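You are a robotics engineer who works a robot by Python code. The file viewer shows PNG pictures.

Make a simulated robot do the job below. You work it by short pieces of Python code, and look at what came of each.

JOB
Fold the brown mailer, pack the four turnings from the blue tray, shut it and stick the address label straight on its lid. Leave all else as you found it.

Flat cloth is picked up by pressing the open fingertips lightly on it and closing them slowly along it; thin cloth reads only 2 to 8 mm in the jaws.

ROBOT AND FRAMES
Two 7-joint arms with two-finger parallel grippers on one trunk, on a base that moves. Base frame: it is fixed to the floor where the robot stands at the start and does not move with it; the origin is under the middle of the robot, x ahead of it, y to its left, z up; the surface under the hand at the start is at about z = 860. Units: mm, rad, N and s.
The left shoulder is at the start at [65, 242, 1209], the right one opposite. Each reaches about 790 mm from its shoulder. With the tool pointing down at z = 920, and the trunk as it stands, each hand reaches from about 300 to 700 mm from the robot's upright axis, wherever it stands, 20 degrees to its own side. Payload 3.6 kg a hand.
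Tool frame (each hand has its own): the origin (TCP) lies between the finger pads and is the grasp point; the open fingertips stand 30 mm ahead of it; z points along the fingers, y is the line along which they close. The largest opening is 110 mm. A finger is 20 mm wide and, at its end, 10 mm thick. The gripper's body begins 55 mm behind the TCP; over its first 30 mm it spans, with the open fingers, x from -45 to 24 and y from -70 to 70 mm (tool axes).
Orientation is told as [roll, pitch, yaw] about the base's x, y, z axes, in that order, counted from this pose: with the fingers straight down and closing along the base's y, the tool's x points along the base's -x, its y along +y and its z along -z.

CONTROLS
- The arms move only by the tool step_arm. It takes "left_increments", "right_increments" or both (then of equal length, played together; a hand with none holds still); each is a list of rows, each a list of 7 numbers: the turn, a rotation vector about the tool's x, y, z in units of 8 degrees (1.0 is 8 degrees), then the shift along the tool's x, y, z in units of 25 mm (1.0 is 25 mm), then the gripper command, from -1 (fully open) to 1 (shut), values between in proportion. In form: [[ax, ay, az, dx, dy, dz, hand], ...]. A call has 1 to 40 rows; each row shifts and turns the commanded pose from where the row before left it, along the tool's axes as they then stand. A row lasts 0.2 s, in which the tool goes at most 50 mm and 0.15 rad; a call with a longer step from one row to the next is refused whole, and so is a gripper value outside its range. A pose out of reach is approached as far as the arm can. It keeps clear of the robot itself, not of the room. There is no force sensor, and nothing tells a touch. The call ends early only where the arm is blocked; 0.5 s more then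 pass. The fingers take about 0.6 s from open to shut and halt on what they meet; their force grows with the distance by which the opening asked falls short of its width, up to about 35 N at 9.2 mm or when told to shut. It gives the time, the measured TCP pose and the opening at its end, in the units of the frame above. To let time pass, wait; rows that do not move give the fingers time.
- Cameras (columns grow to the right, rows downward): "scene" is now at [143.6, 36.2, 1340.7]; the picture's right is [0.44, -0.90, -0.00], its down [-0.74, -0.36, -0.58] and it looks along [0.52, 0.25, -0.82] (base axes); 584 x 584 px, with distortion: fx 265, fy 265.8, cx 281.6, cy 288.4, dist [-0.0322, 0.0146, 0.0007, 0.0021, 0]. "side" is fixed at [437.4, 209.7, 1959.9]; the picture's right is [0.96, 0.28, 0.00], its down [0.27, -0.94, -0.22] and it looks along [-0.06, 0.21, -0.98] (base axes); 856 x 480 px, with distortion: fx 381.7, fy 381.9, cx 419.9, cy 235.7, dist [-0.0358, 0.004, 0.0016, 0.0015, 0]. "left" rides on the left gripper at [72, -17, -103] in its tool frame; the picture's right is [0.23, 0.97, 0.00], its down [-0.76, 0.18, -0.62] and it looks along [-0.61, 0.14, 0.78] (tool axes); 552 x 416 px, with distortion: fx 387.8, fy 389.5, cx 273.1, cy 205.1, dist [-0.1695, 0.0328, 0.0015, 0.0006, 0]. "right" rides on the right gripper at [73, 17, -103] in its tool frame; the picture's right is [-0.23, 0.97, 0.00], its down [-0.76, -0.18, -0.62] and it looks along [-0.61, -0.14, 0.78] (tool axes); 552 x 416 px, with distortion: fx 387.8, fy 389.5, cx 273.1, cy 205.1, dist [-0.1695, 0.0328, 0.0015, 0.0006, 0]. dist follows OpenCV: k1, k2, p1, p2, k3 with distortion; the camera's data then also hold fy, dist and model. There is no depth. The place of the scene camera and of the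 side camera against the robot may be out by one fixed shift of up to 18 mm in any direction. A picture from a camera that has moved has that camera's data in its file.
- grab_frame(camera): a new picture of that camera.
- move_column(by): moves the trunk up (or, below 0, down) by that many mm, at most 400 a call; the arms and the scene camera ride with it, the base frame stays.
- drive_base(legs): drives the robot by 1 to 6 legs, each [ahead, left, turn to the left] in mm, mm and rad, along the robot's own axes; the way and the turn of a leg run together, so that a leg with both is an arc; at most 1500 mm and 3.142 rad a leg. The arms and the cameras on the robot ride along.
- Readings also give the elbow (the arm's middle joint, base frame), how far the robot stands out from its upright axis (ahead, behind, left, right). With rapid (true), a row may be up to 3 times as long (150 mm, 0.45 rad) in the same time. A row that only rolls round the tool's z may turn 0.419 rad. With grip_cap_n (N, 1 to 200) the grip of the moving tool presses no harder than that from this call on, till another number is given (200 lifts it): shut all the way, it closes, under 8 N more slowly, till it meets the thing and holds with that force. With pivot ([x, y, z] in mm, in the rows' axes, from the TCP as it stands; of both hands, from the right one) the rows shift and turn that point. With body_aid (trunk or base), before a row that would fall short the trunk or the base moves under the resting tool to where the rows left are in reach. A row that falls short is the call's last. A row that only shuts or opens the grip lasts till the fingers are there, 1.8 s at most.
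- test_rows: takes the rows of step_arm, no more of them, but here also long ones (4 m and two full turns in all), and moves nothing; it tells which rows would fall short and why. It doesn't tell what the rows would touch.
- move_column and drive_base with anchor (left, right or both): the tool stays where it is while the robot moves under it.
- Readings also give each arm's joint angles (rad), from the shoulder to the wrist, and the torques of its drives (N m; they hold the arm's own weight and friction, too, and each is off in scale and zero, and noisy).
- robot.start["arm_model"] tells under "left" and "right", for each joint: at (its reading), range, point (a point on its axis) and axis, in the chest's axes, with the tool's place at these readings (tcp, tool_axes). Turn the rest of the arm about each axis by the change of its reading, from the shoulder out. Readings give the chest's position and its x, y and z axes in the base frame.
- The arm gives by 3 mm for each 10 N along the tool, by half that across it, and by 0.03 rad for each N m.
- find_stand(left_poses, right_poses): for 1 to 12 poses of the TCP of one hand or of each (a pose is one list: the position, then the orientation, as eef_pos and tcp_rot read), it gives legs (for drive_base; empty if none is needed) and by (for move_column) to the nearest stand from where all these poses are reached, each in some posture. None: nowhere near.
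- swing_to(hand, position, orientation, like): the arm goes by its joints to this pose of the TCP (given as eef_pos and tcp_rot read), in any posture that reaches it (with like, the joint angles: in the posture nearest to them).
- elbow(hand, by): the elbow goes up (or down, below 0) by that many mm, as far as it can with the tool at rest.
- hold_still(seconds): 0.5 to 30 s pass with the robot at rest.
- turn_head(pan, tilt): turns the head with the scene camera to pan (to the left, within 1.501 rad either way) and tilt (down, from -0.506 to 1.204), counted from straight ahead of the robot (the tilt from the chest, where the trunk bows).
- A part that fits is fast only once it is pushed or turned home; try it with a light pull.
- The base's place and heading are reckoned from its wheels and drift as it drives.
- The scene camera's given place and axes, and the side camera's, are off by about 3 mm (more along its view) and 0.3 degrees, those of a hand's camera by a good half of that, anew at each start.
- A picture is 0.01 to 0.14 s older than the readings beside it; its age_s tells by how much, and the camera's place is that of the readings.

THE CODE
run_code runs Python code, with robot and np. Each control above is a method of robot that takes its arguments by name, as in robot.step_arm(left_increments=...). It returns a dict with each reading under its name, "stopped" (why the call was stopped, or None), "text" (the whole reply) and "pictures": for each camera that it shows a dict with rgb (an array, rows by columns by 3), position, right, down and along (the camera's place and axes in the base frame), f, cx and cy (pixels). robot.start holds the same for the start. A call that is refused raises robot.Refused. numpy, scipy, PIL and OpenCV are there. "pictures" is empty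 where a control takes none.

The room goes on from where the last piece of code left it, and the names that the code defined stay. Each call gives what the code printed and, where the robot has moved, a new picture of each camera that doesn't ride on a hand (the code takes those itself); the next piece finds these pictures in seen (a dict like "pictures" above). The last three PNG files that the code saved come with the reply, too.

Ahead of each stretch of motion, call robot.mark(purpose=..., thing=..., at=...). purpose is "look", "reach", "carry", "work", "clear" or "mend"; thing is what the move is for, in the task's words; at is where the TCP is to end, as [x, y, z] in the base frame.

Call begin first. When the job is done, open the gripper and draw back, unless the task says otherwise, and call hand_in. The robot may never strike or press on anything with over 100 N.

Request:
begin()

```text
The code runs in /workdir/runs/start0.
time_s: 0.0
left_eef_pos: [425.3, 353.7, 1098.0]
left_tcp_rot: [0.0, 0.001, 0.002]
left_gripper_width: 109.9
left_joint angles: [1.646, 1.199, -1.246, 1.946, 2.512, -2.321, 1.611]
left_joint torques: [10.85, 0.47, 6.53, -0.1, 0.04, -0.06, -0.03]
left_elbow: [203.5, 519.5, 1211.7]
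right_eef_pos: [405.6, -67.6, 1103.7]
right_tcp_rot: [0.0, 0.002, 0.0]
right_gripper_width: 110.0
right_joint angles: [2.091, 0.442, -1.744, 1.927, -1.773, 1.747, -2.246]
right_joint torques: [11.77, 0.9, 4.55, -2.68, 0.15, 0.01, -0.1]
right_elbow: [338.2, -349.1, 1318.6]
trunk travel left (down, up): [-325.0, 438.0]
robot x, y, heading: [0.8, -0.9, -0.0]
stands out: [479.0, 273.0, 593.0, 410.0]
chest position: [45.2, -0.2, 1211.8]
chest axes: [[0.992, 0.0, -0.1264], [0.0, 1.0, -0.0001], [0.1264, 0.0001, 0.992]]
head pan, tilt: [0.45, 0.955]
at 0 s; pictures: scene, side
```

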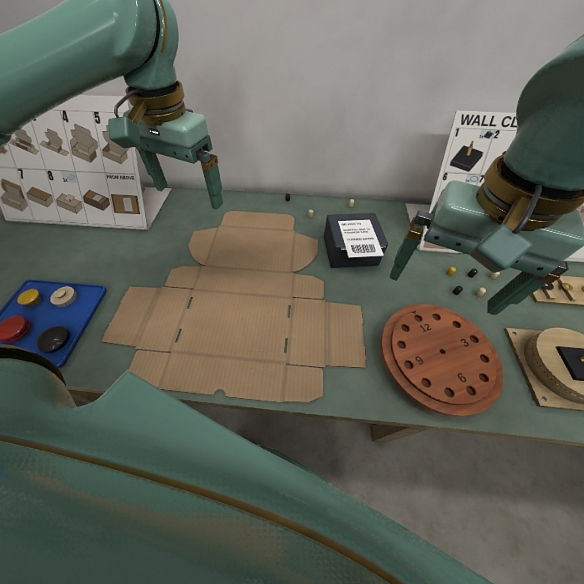

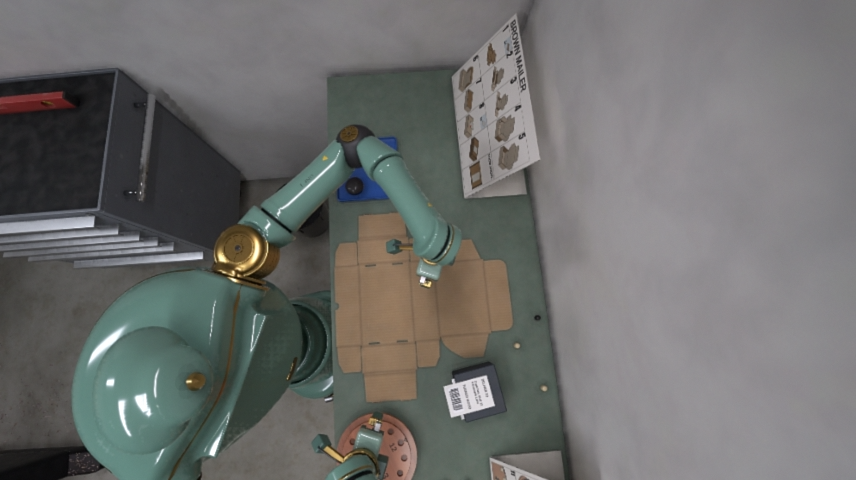

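```python
import numpy as np, cv2, os
from PIL import Image
print(os.getcwd())
s=robot.start
print(s.keys())
print(s['text'])
for k,v in s['pictures'].items():
    print(k,{a:(b if a!='rgb' else b.shape) for a,b in v.items()})
print(s['arm_model'])
def crop(rgb,box,scale,name):
    im=Image.fromarray(rgb).crop(box)
    im=im.resize((int(im.width*scale),int(im.height*scale)),Image.LANCZOS)
    im.save(name)
sc=s['pictures']['scene']['rgb']; sd=s['pictures']['side']['rgb']
crop(sc,(0,80,180,240),6,'a.png')
crop(sc,(80,190,400,420),4,'b.png')
im=Image.fromarray(sd).crop((440,0,560,210)).resize((720,1260),Image.LANCZOS).rotate(90,expand=True); im.save('c.png')
```

```text
/workdir/runs/start0
dict_keys(['stopped', 'text', 'time_s', 'left_eef_pos', 'left_tcp_rot', 'left_gripper_width', 'left_joint angles', 'left_joint torques', 'left_elbow', 'right_eef_pos', 'right_tcp_rot', 'right_gripper_width', 'right_joint angles', 'right_joint torques', 'right_elbow', 'trunk travel left (down, up)', 'robot x, y, heading', 'stands out', 'chest position', 'chest axes', 'head pan, tilt', 'pictures', 'arm_model'])
time_s: 0.0
left_eef_pos: [425.3, 353.7, 1098.0]
left_tcp_rot: [0.0, 0.001, 0.002]
left_gripper_width: 109.9
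left_joint angles: [1.646, 1.199, -1.246, 1.946, 2.512, -2.321, 1.611]
left_joint torques: [10.85, 0.47, 6.53, -0.1, 0.04, -0.06, -0.03]
left_elbow: [203.5, 519.5, 1211.7]
right_eef_pos: [405.6, -67.6, 1103.7]
right_tcp_rot: [0.0, 0.002, 0.0]
right_gripper_width: 110.0
right_joint angles: [2.091, 0.442, -1.744, 1.927, -1.773, 1.747, -2.246]
right_joint torques: [11.77, 0.9, 4.55, -2.68, 0.15, 0.01, -0.1]
right_elbow: [338.2, -349.1, 1318.6]
trunk travel left (down, up): [-325.0, 438.0]
robot x, y, heading: [0.8, -0.9, -0.0]
stands out: [479.0, 273.0, 593.0, 410.0]
chest position: [45.2, -0.2, 1211.8]
chest axes: [[0.992, 0.0, -0.1264], [0.0, 1.0, -0.0001], [0.1264, 0.0001, 0.992]]
head pan, tilt: [0.45, 0.955]
scene {'position': array([ 143.6,   36.2, 1340.7]), 'right': array([ 4.359e-01, -9.000e-01, -1.000e-04]), 'down': array([-0.7352, -0.356 , -0.5768]), 'along': array([ 0.5191,  0.2515, -0.8169]), 'f': 265.0, 'cx': 281.6, 'cy': 288.4, 'fy': 265.8, 'dist': array([-0.0322,  0.0146,  0.0007,  0.0021,  0.    ]), 'model': 'radial', 'age_s': 0.032, 'rgb': (584, 584, 3)}
right {'position': array([ 332.8,  -51.1, 1206.2]), 'right': array([2.268e-01, 9.739e-01, 3.000e-04]), 'down': array([ 0.7623, -0.1778,  0.6224]), 'along': array([ 0.6062, -0.141 , -0.7827]), 'f': 387.8, 'cx': 273.1, 'cy': 205.1, 'fy': 389.5, 'dist': array([-0.1695,  0.0328,  0.0015,  0.0006,  0.    ]), 'model': 'radial', 'age_s': 0.019, 'rgb': (416, 552, 3)}
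left {'position': array([ 354.8,  337. , 1202.6]), 'right': array([-2.281e-01,  9.736e-01,  3.000e-04]), 'down': array([0.7624, 0.1783, 0.6221]), 'along': array([ 0.6056,  0.1421, -0.783 ]), 'f': 387.8, 'cx': 273.1, 'cy': 205.1, 'fy': 389.5, 'dist': array([-0.1695,  0.0328,  0.0015,  0.0006,  0.    ]), 'model': 'radial', 'age_s': 0.043, 'rgb': (416, 552, 3)}
side {'position': array([ 437.4,  209.7, 1959.9]), 'right': array([0.9611, 0.276 , 0.    ]), 'down': array([ 0.2693, -0.9376, -0.2198]), 'along': array([-0.0607,  0.2113, -0.9755]), 'f': 381.7, 'cx': 419.9, 'cy': 235.7, 'fy': 381.9, 'dist': array([-0.0358,  0.004 ,  0.0016,  0.0015,  0.    ]), 'model': 'radial', 'age_s': 0.045, 'rgb': (480, 856, 3)}
{'left': {'at': [1.64637, 1.19939, -1.24599, 1.94534, 2.51223, -2.32129, 1.61042], 'range': [[-1.15192, 2.96706], [-0.40143, 2.56563], [-2.56563, 2.56563], [0.03491, 2.51327], [-2.86234, 2.86234], [-2.86234, 2.86234], [-3.00197, 3.00197]], 'point': [[19.4, 173.5, 0.2], [19.4, 241.5, 0.2], [53.2, 328.8, 2.8], [157.2, 522.3, 20.1], [237.4, 483.0, 57.1], [367.6, 353.5, 125.3], [374.6, 353.5, 70.8]], 'axis': [[0.0, -1.0, -0.0001], [-0.076, -0.0001, 0.9971], [-0.3618, -0.9318, -0.0277], [0.3686, -0.1157, -0.9224], [-0.6646, 0.661, -0.3485], [-0.9217, 0.0336, 0.3864], [-0.1269, 0.0001, 0.9919]], 'slides': [False, False, False, False, False, False, False], 'tcp': [391.7, 353.5, -63.1], 'tool_axes': [[-0.9919, -0.0009, -0.1269], [-0.0009, 1.0, -0.0003], [0.1269, -0.0001, -0.9919]]}, 'right': {'at': [2.09178, 0.44157, -1.74446, 1.92615, -1.77325, 1.74707, -2.24694], 'range': [[-1.15192, 2.96706], [-0.40143, 2.56563], [-2.56563, 2.56563], [0.03491, 2.51327], [-2.86234, 2.86234], [-2.86234, 2.86234], [-3.00197, 3.00197]], 'point': [[19.4, -173.8, 0.2], [19.4, -241.9, 0.2], [92.7, -281.9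, 42.3], [277.1, -349.2, 142.4], [317.0, -261.2, 146.1], [346.3, -68.6, 126.4], [353.3, -68.6, 71.9]], 'axis': [[0.0, -1.0, -0.0001], [0.4982, 0.0001, -0.8671], [0.7839, -0.4274, 0.4503], [-0.4267, 0.156, 0.8908], [0.1501, 0.9836, -0.1004], [-0.6072, 0.5419, -0.5811], [0.1259, 0.0002, -0.992]], 'slides': [False, False, False, False, False, False, False], 'tcp': [370.3, -68.6, -62.1], 'tool_axes': [[-0.9921, -0.0002, -0.1259], [-0.0002, 1.0, 0.0001], [0.1259, 0.0002, -0.992]]}}
at 0 s; pictures: a.png, b.png, c.png
```

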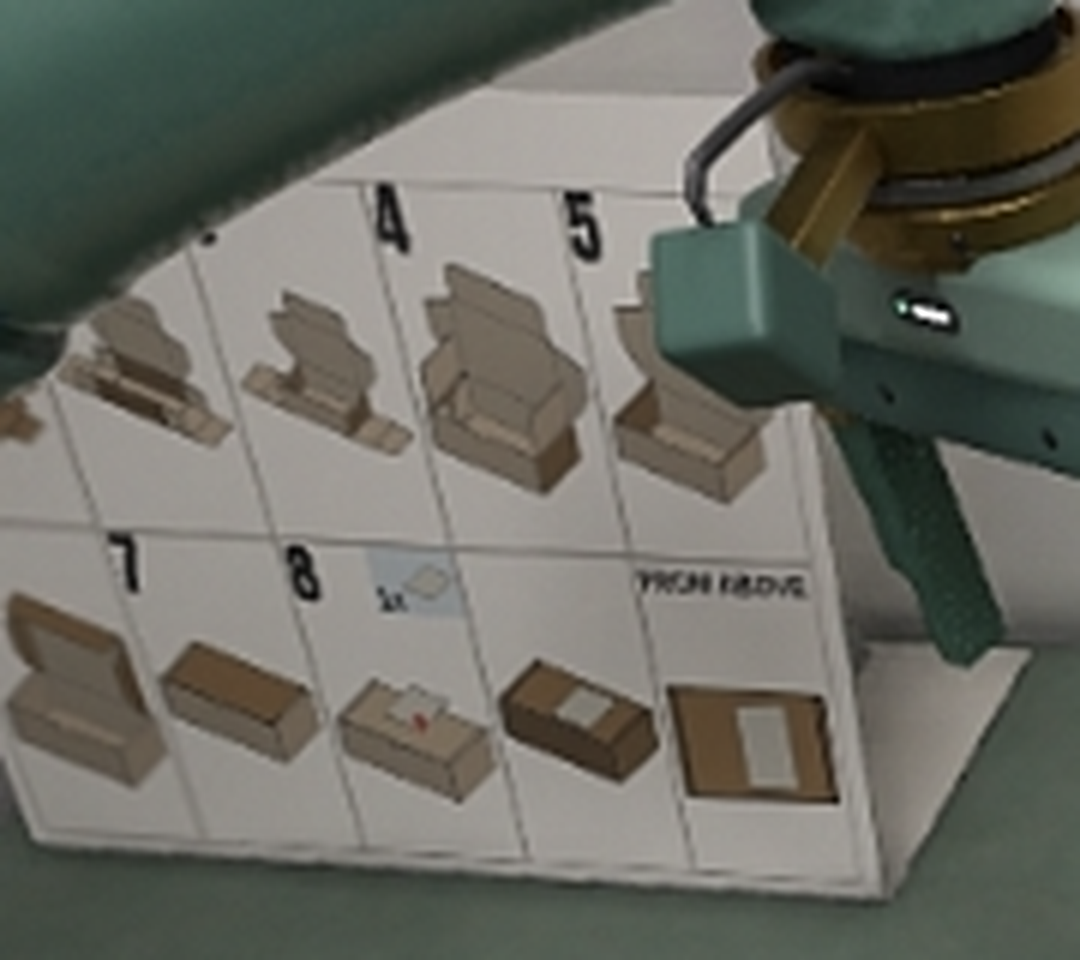

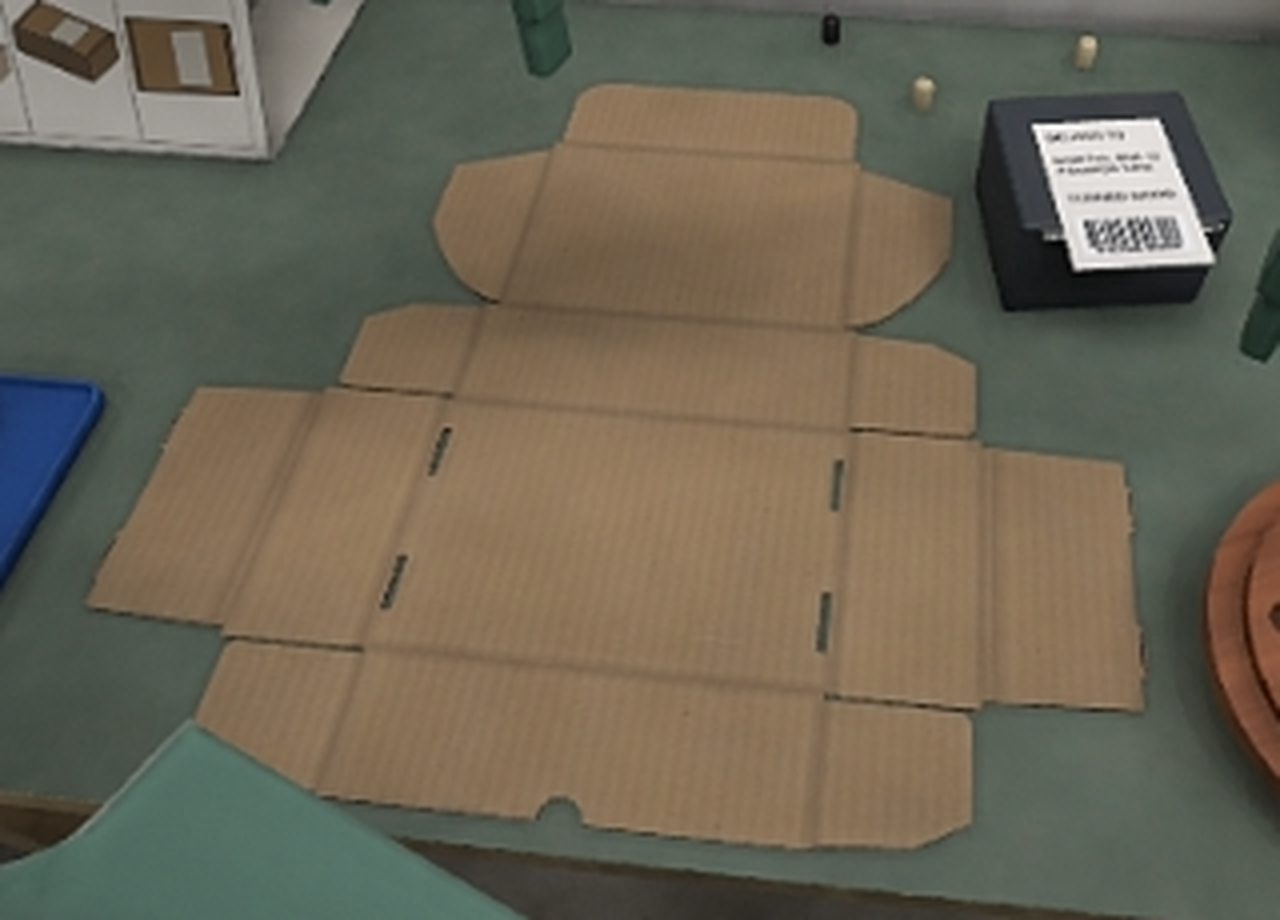

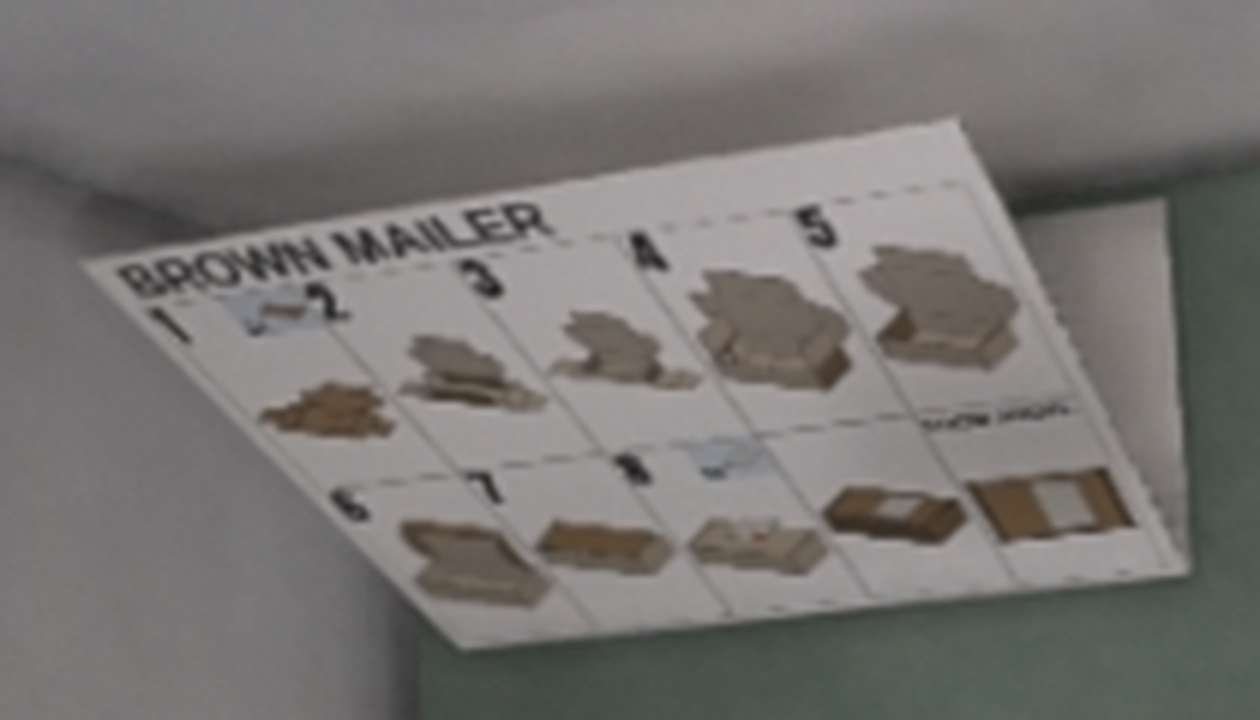

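```python
P=s['pictures']
Image.fromarray(P['left']['rgb']).resize((1104,832),Image.LANCZOS).save('a.png')
Image.fromarray(P['right']['rgb']).resize((1104,832),Image.LANCZOS).save('b.png')
crop(sd,(320,120,580,450),4,'c.png')
```

```text
at 0 s; pictures: a.png, b.png, c.png
```

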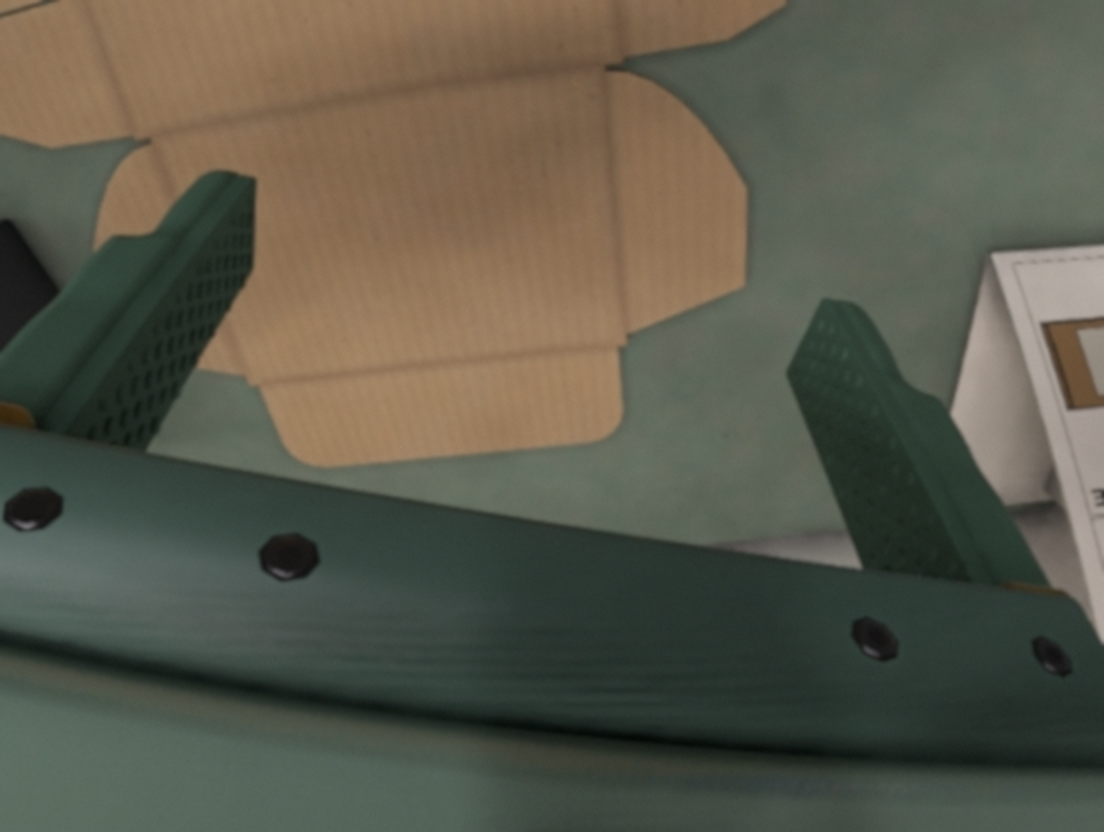

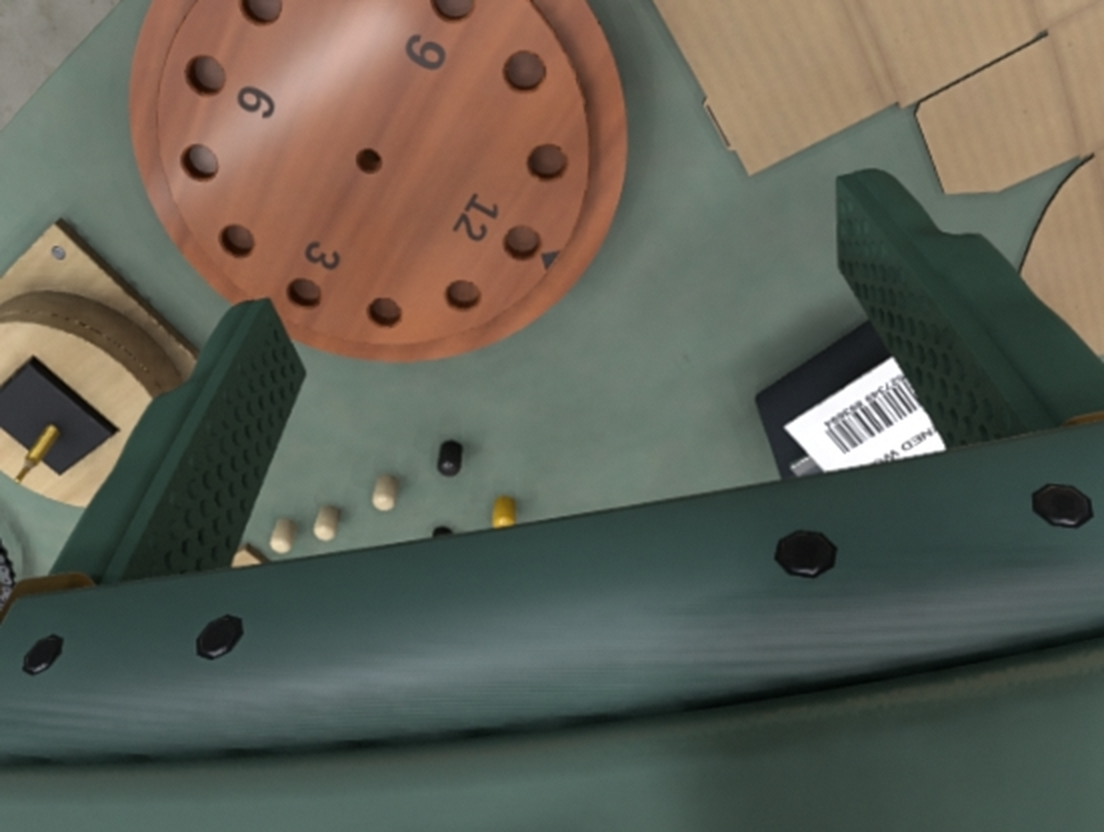

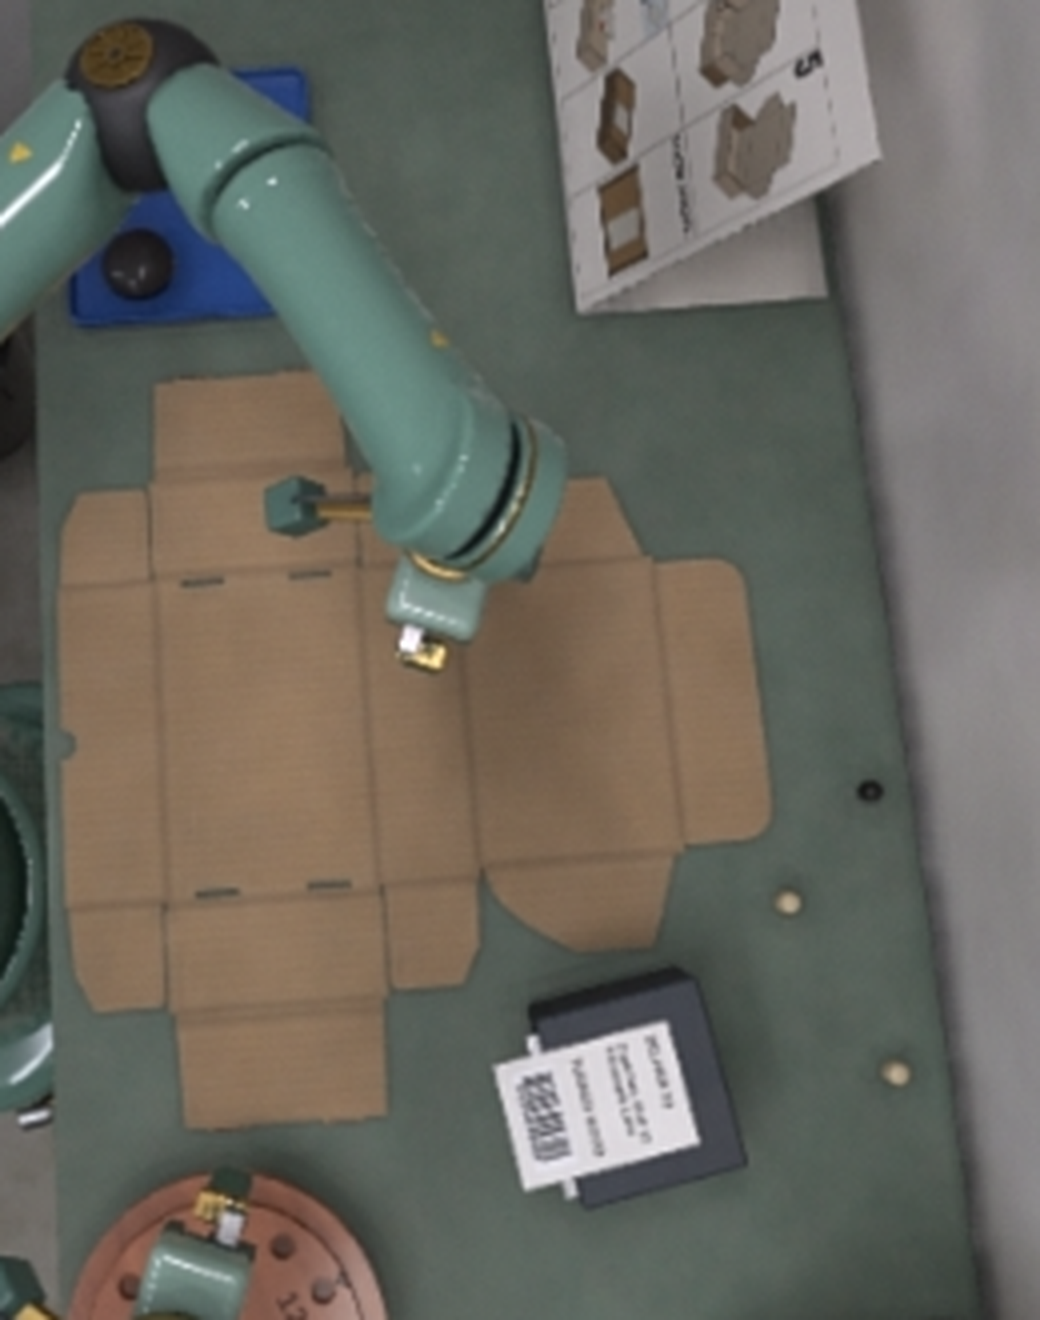

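```python
from scipy.spatial.transform import Rotation as Rot
from scipy.optimize import least_squares
OFF={'scene':np.zeros(3),'side':np.zeros(3),'left':np.zeros(3),'right':np.zeros(3)}
def camR(c):
    R=np.array([c['right'],c['down'],c['along']],float)
    u,_,vt=np.linalg.svd(R); return u@vt
def proj(c,X,off=None):
    X=np.atleast_2d(np.array(X,float))
    p=np.array(c['position'],float)+(0 if off is None else off)
    Y=(X-p)@camR(c).T
    x=Y[:,0]/Y[:,2]; y=Y[:,1]/Y[:,2]
    k1,k2,p1,p2,k3=c['dist']; r2=x*x+y*y
    d=1+k1*r2+k2*r2*r2+k3*r2**3
    xd=x*d+2*p1*x*y+p2*(r2+2*x*x); yd=y*d+p1*(r2+2*y*y)+2*p2*x*y
    uv=np.stack([c['f']*xd+c['cx'],c['fy']*yd+c['cy']],1)
    uv[Y[:,2]<=1]=-1e4
    uv[r2>4]=-1e4
    return uv
def ray(c,uv):
    uv=np.atleast_2d(np.array(uv,float))
    K=np.array([[c['f'],0,c['cx']],[0,c['fy'],c['cy']],[0,0,1]])
    n=cv2.undistortPointsIter(uv.reshape(-1,1,2),K,np.array(c['dist'],float),None,None,(cv2.TERM_CRITERIA_COUNT|cv2.TERM_CRITERIA_EPS,50,1e-9)).reshape(-1,2)
    d=np.c_[n,np.ones(len(n))]@camR(c)
    return d/np.linalg.norm(d,axis=1,keepdims=True)
def onz(c,uv,z,off=None):
    d=ray(c,uv); p=np.array(c['position'],float)+(0 if off is None else off)
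    return p+d*((z-p[2])/d[:,2])[:,None]
def ortho(c,z,x0,x1,y0,y1,sc=2,off=None):
    # image up = +x, left = +y
    xs=x1-(np.arange(int((x1-x0)*sc))+.5)/sc; ys=y1-(np.arange(int((y1-y0)*sc))+.5)/sc
    XX,YY=np.meshgrid(xs,ys,indexing='ij')
    uv=proj(c,np.c_[XX.ravel(),YY.ravel(),np.full(XX.size,z)],off).astype(np.float32)
    return cv2.remap(c['rgb'],uv[:,0].reshape(XX.shape),uv[:,1].reshape(XX.shape),cv2.INTER_CUBIC)
def grid(im,x0,x1,y0,y1,sc,step=50):
    im=im.copy()
    for x in range(int(np.ceil(x0/step))*step,int(x1),step):
        r=int((x1-x)*sc); cv2.line(im,(0,r),(12,r),(255,255,0),1); cv2.putText(im,str(x),(14,r+4),0,.4,(255,255,0),1)
        for y in range(int(np.ceil(y0/step))*step,int(y1),step):
            cv2.circle(im,(int((y1-y)*sc),r),1,(255,255,0),-1)
    for y in range(int(np.ceil(y0/step))*step,int(y1),step):
        cc=int((y1-y)*sc); cv2.putText(im,str(y),(cc-12,12),0,.4,(255,255,0),1)
    return im
B=(50,750,-100,700)
for k,n in (('scene','a.png'),('side','b.png')):
    Image.fromarray(grid(ortho(P[k],860,*B,1.5),*B,1.5)).save(n)
a=ortho(P['left'],860,*B,1.5); b=ortho(P['right'],860,*B,1.5)
a[:,800:]=b[:,800:]
Image.fromarray(grid(a,*B,1.5)).save('c.png')
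```

```text
at 0 s; pictures: a.png, b.png, c.png
```

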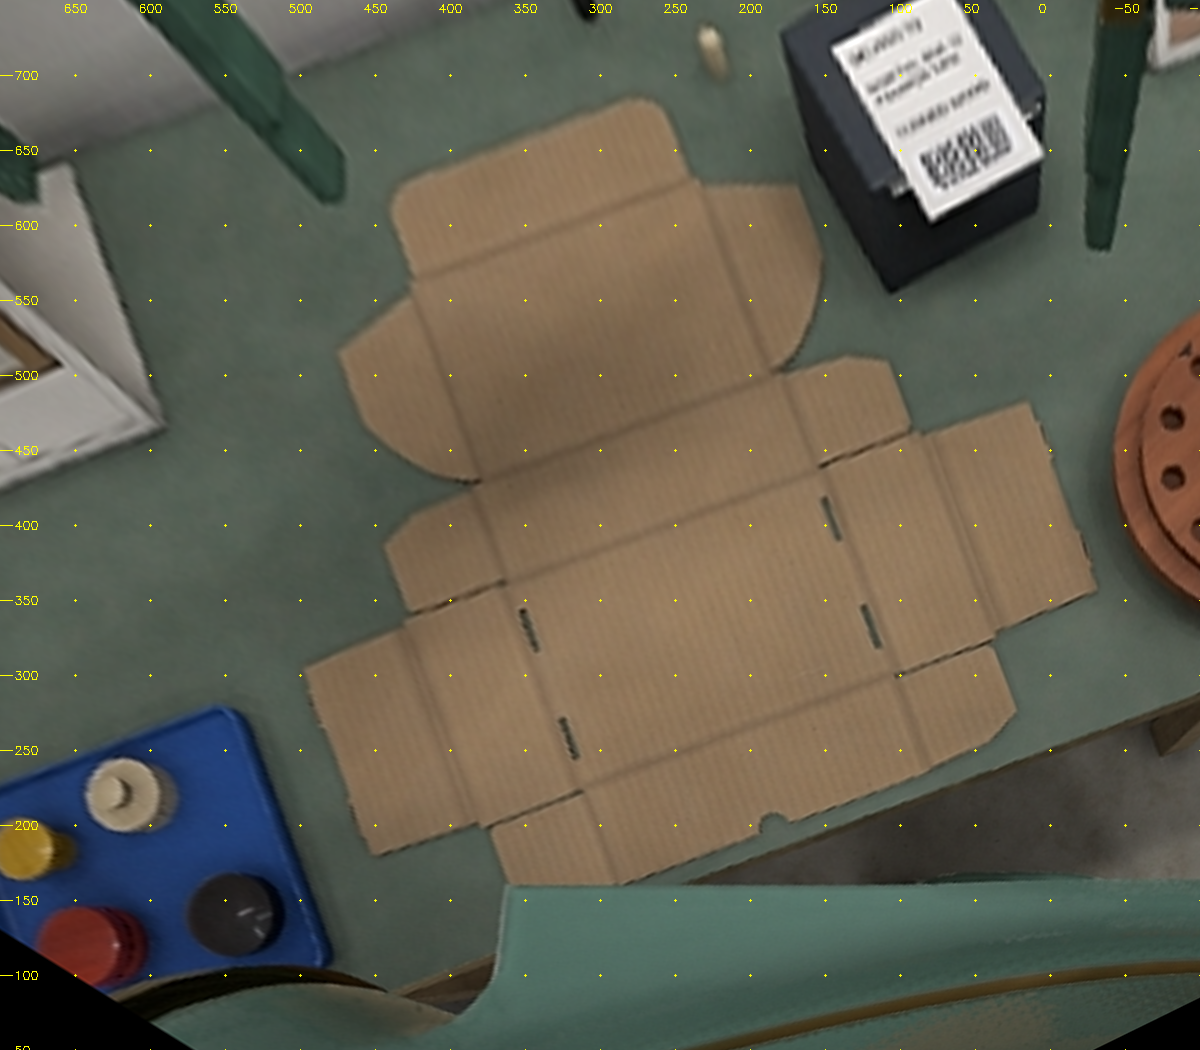

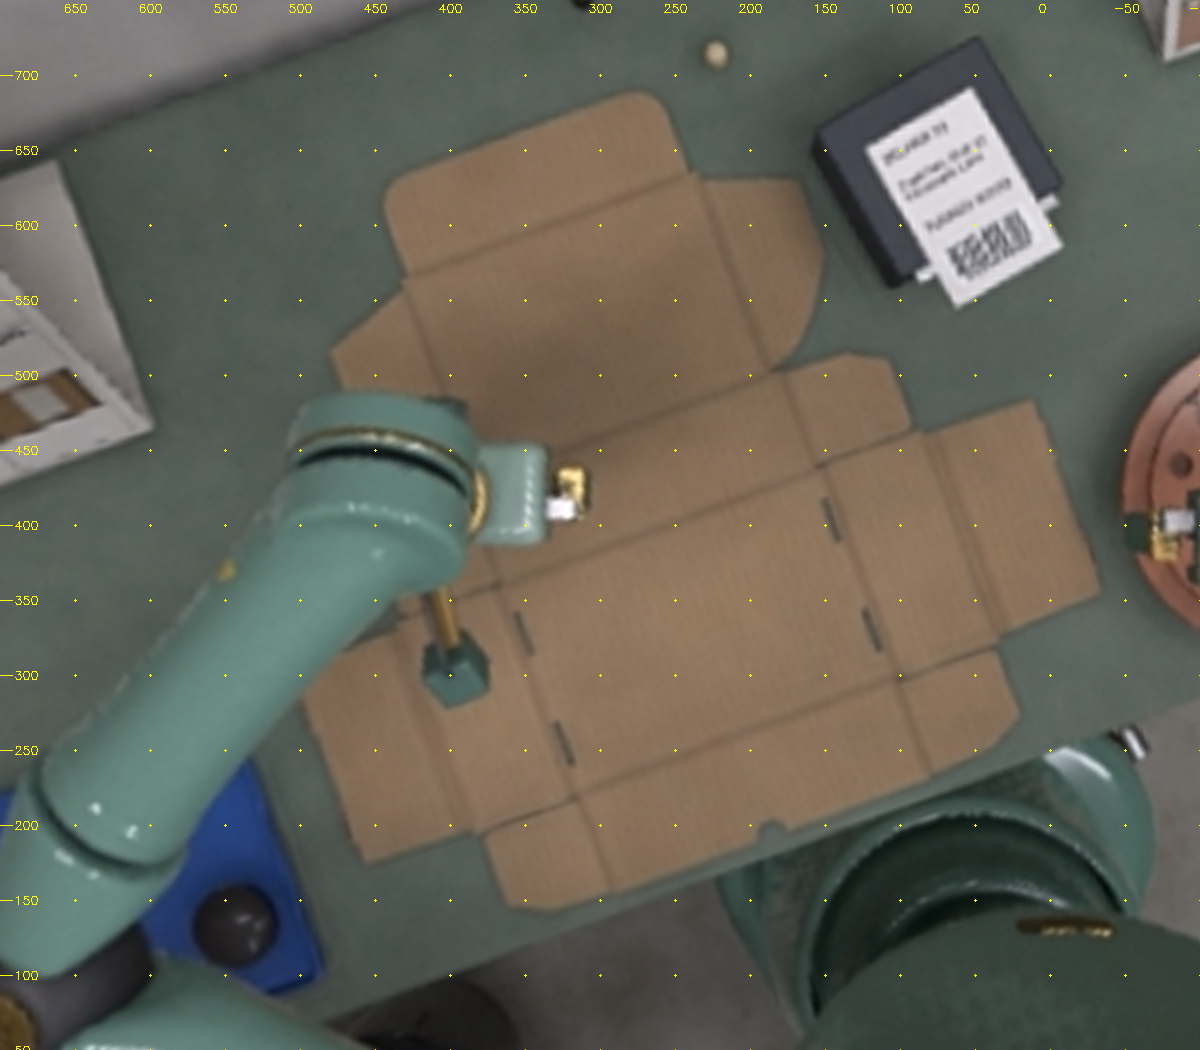

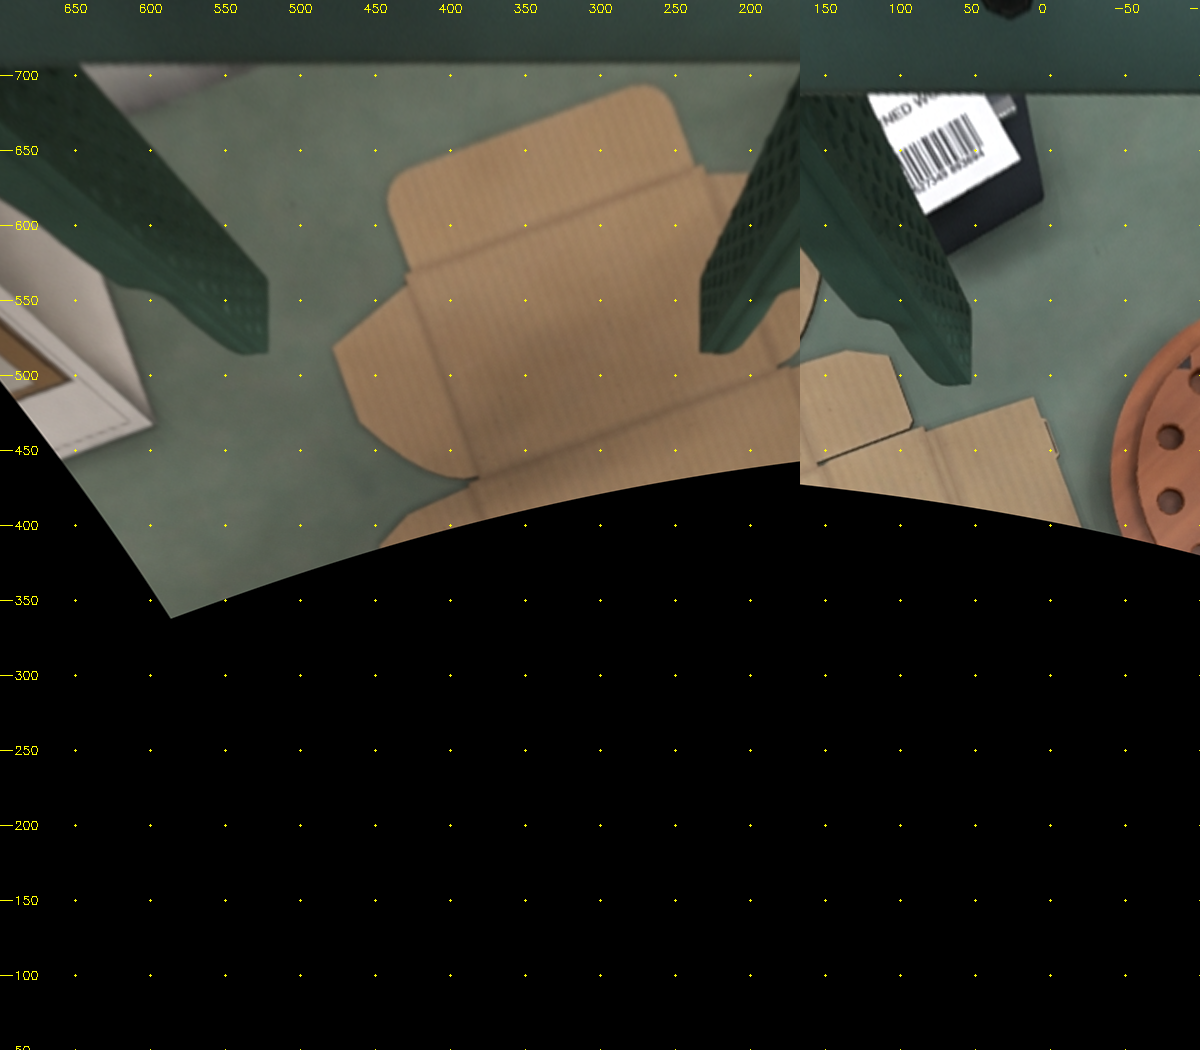

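```python
def ortho2(c,org,ang,z,u0,u1,v0,v1,sc=2,off=None,interp=cv2.INTER_CUBIC):
    us=u1-(np.arange(int((u1-u0)*sc))+.5)/sc; vs=v1-(np.arange(int((v1-v0)*sc))+.5)/sc
    U,V=np.meshgrid(us,vs,indexing='ij')
    X=org[0]+U*np.cos(ang)-V*np.sin(ang); Y=org[1]+U*np.sin(ang)+V*np.cos(ang)
    uv=proj(c,np.c_[X.ravel(),Y.ravel(),np.full(X.size,z)],off).astype(np.float32)
    return cv2.remap(c['rgb'],uv[:,0].reshape(X.shape),uv[:,1].reshape(X.shape),interp)
org=(331,232); ang=np.radians(20)
B2=(-170,380,-280,280)
def enh(im,g=1.5): return np.clip((im.astype(float)-110)*g+128,0,255).astype(np.uint8)
for k,n in (('scene','a.png'),('side','b.png'),('left','c.png')):
    Image.fromarray(grid(enh(ortho2(P[k],org,ang,862,*B2,2.2)),*B2,2.2)).save(n)
```

```text
at 0 s; pictures: a.png, b.png, c.png
```

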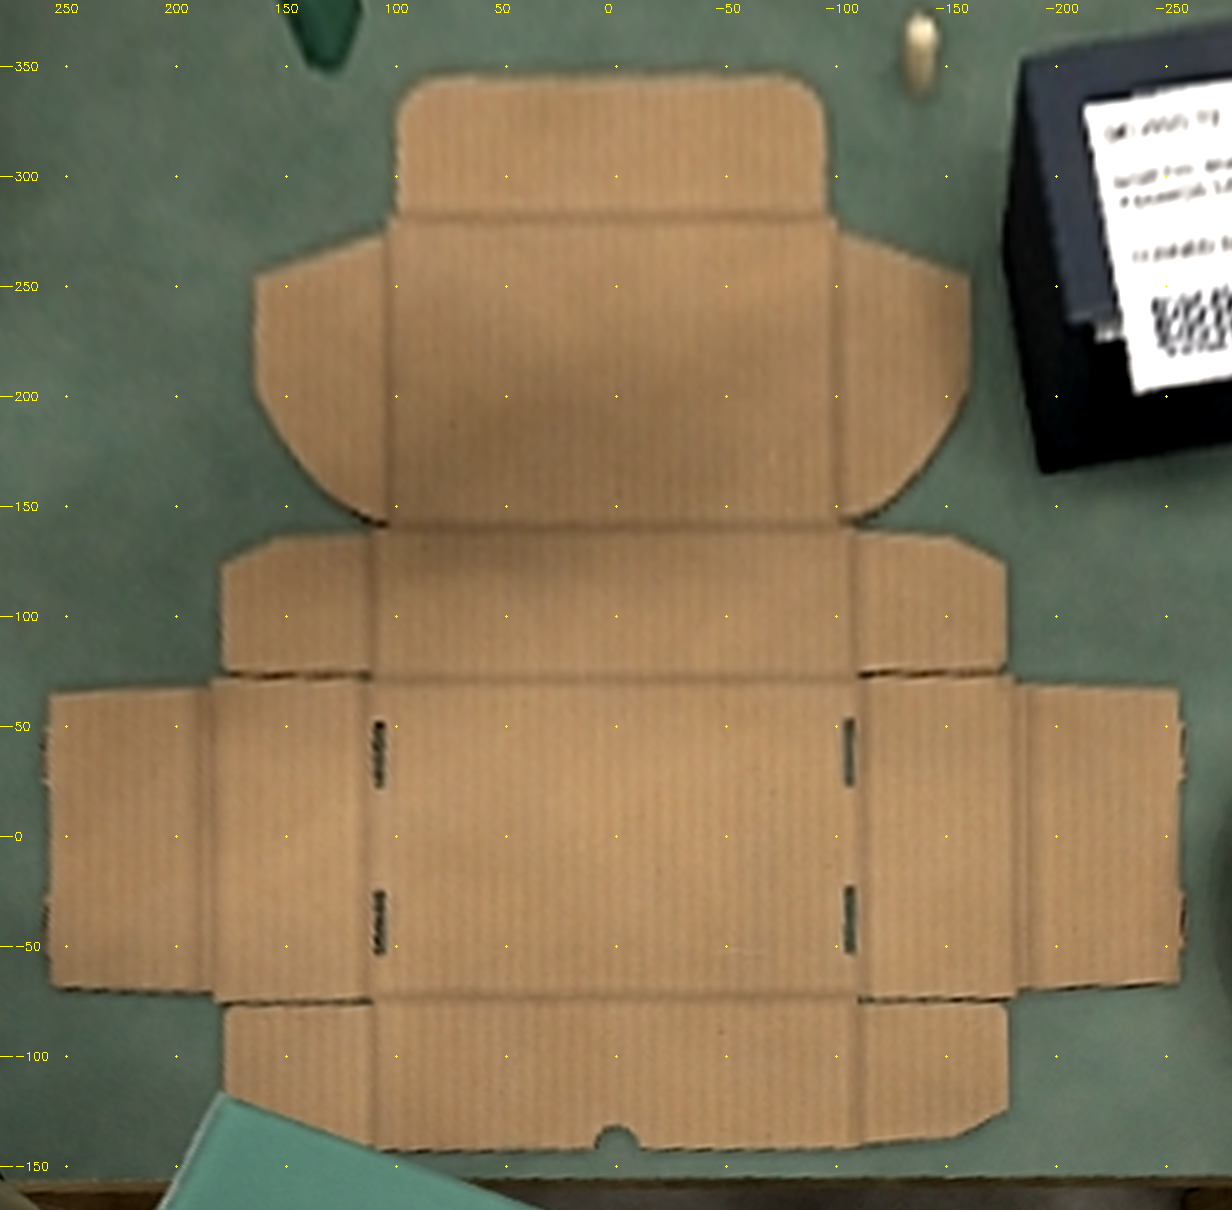

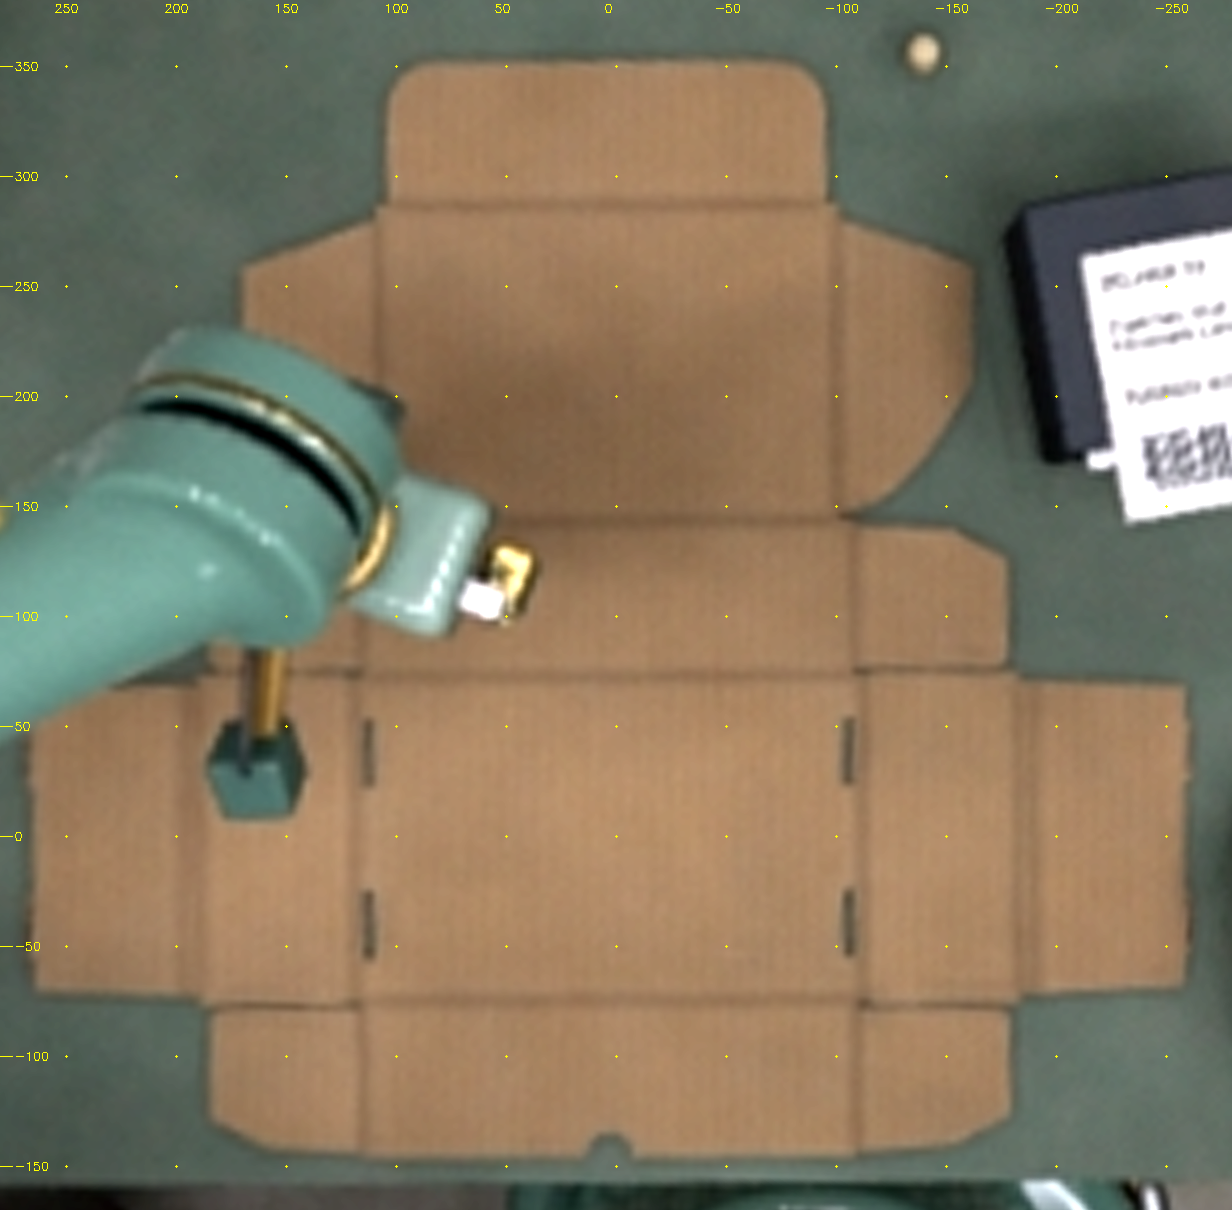

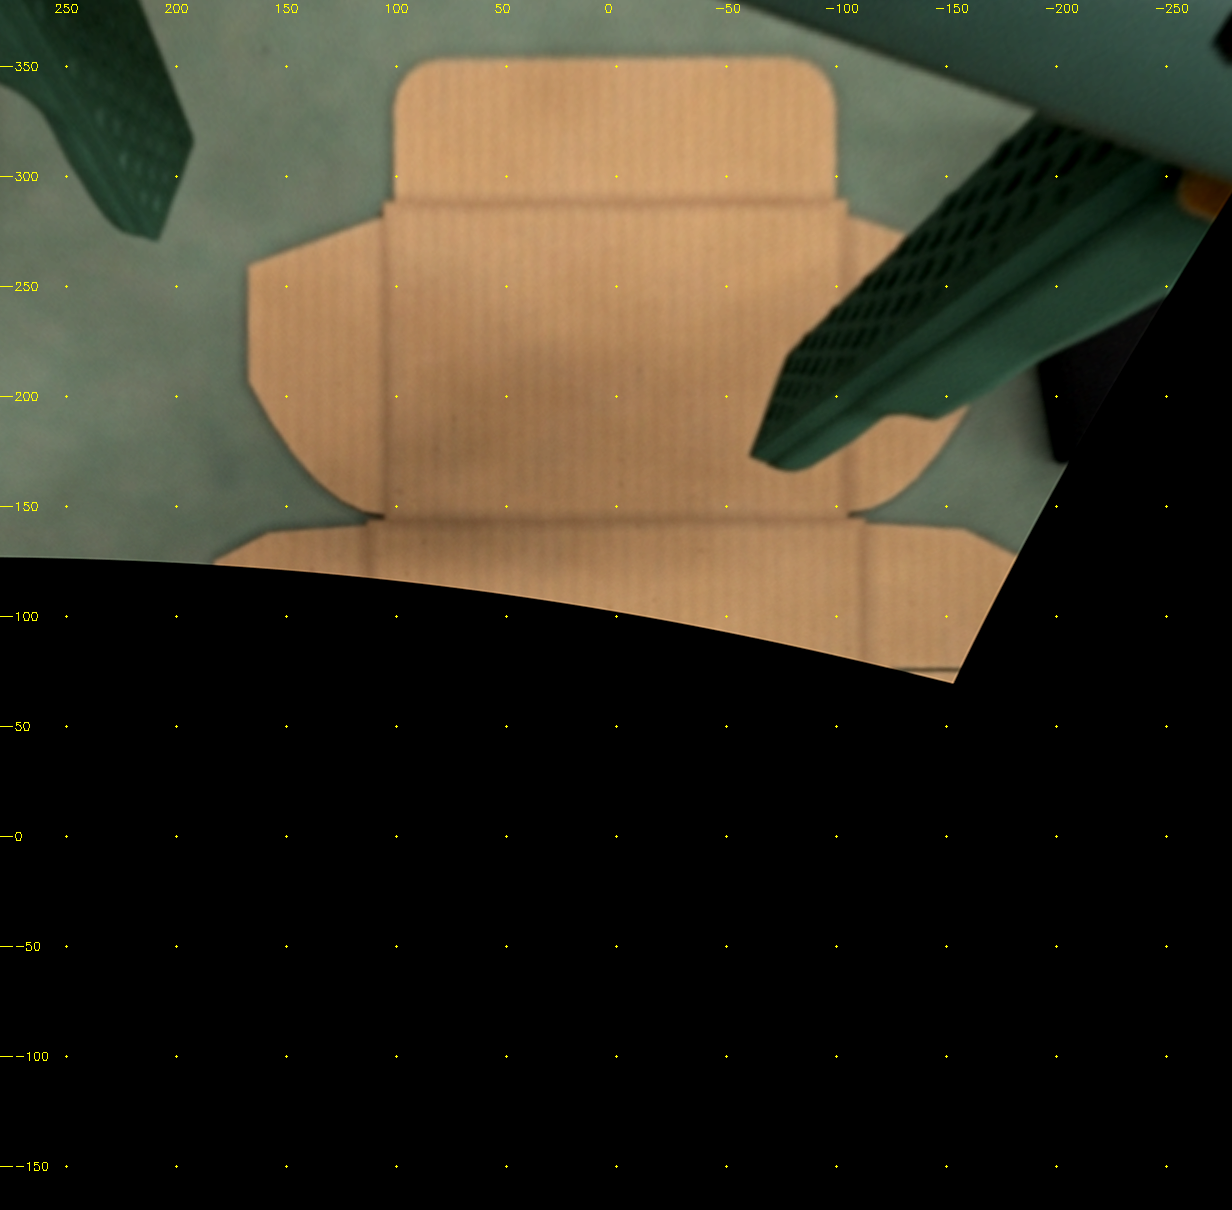

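```python
B3=(30,200,-280,-90)
ims=[grid(enh(ortho2(P[k],org,ang,862,*B3,3.2)),*B3,3.2,step=10) for k in ('left','right','scene','side')]
Image.fromarray(np.vstack([np.hstack(ims[:2]),np.hstack(ims[2:])])).save('a.png')
crop(P['right']['rgb'],(320,0,552,130),6,'b.png')
crop(P['right']['rgb'],(400,60,552,240),6,'c.png')
```

```text
at 0 s; pictures: a.png, b.png, c.png
```

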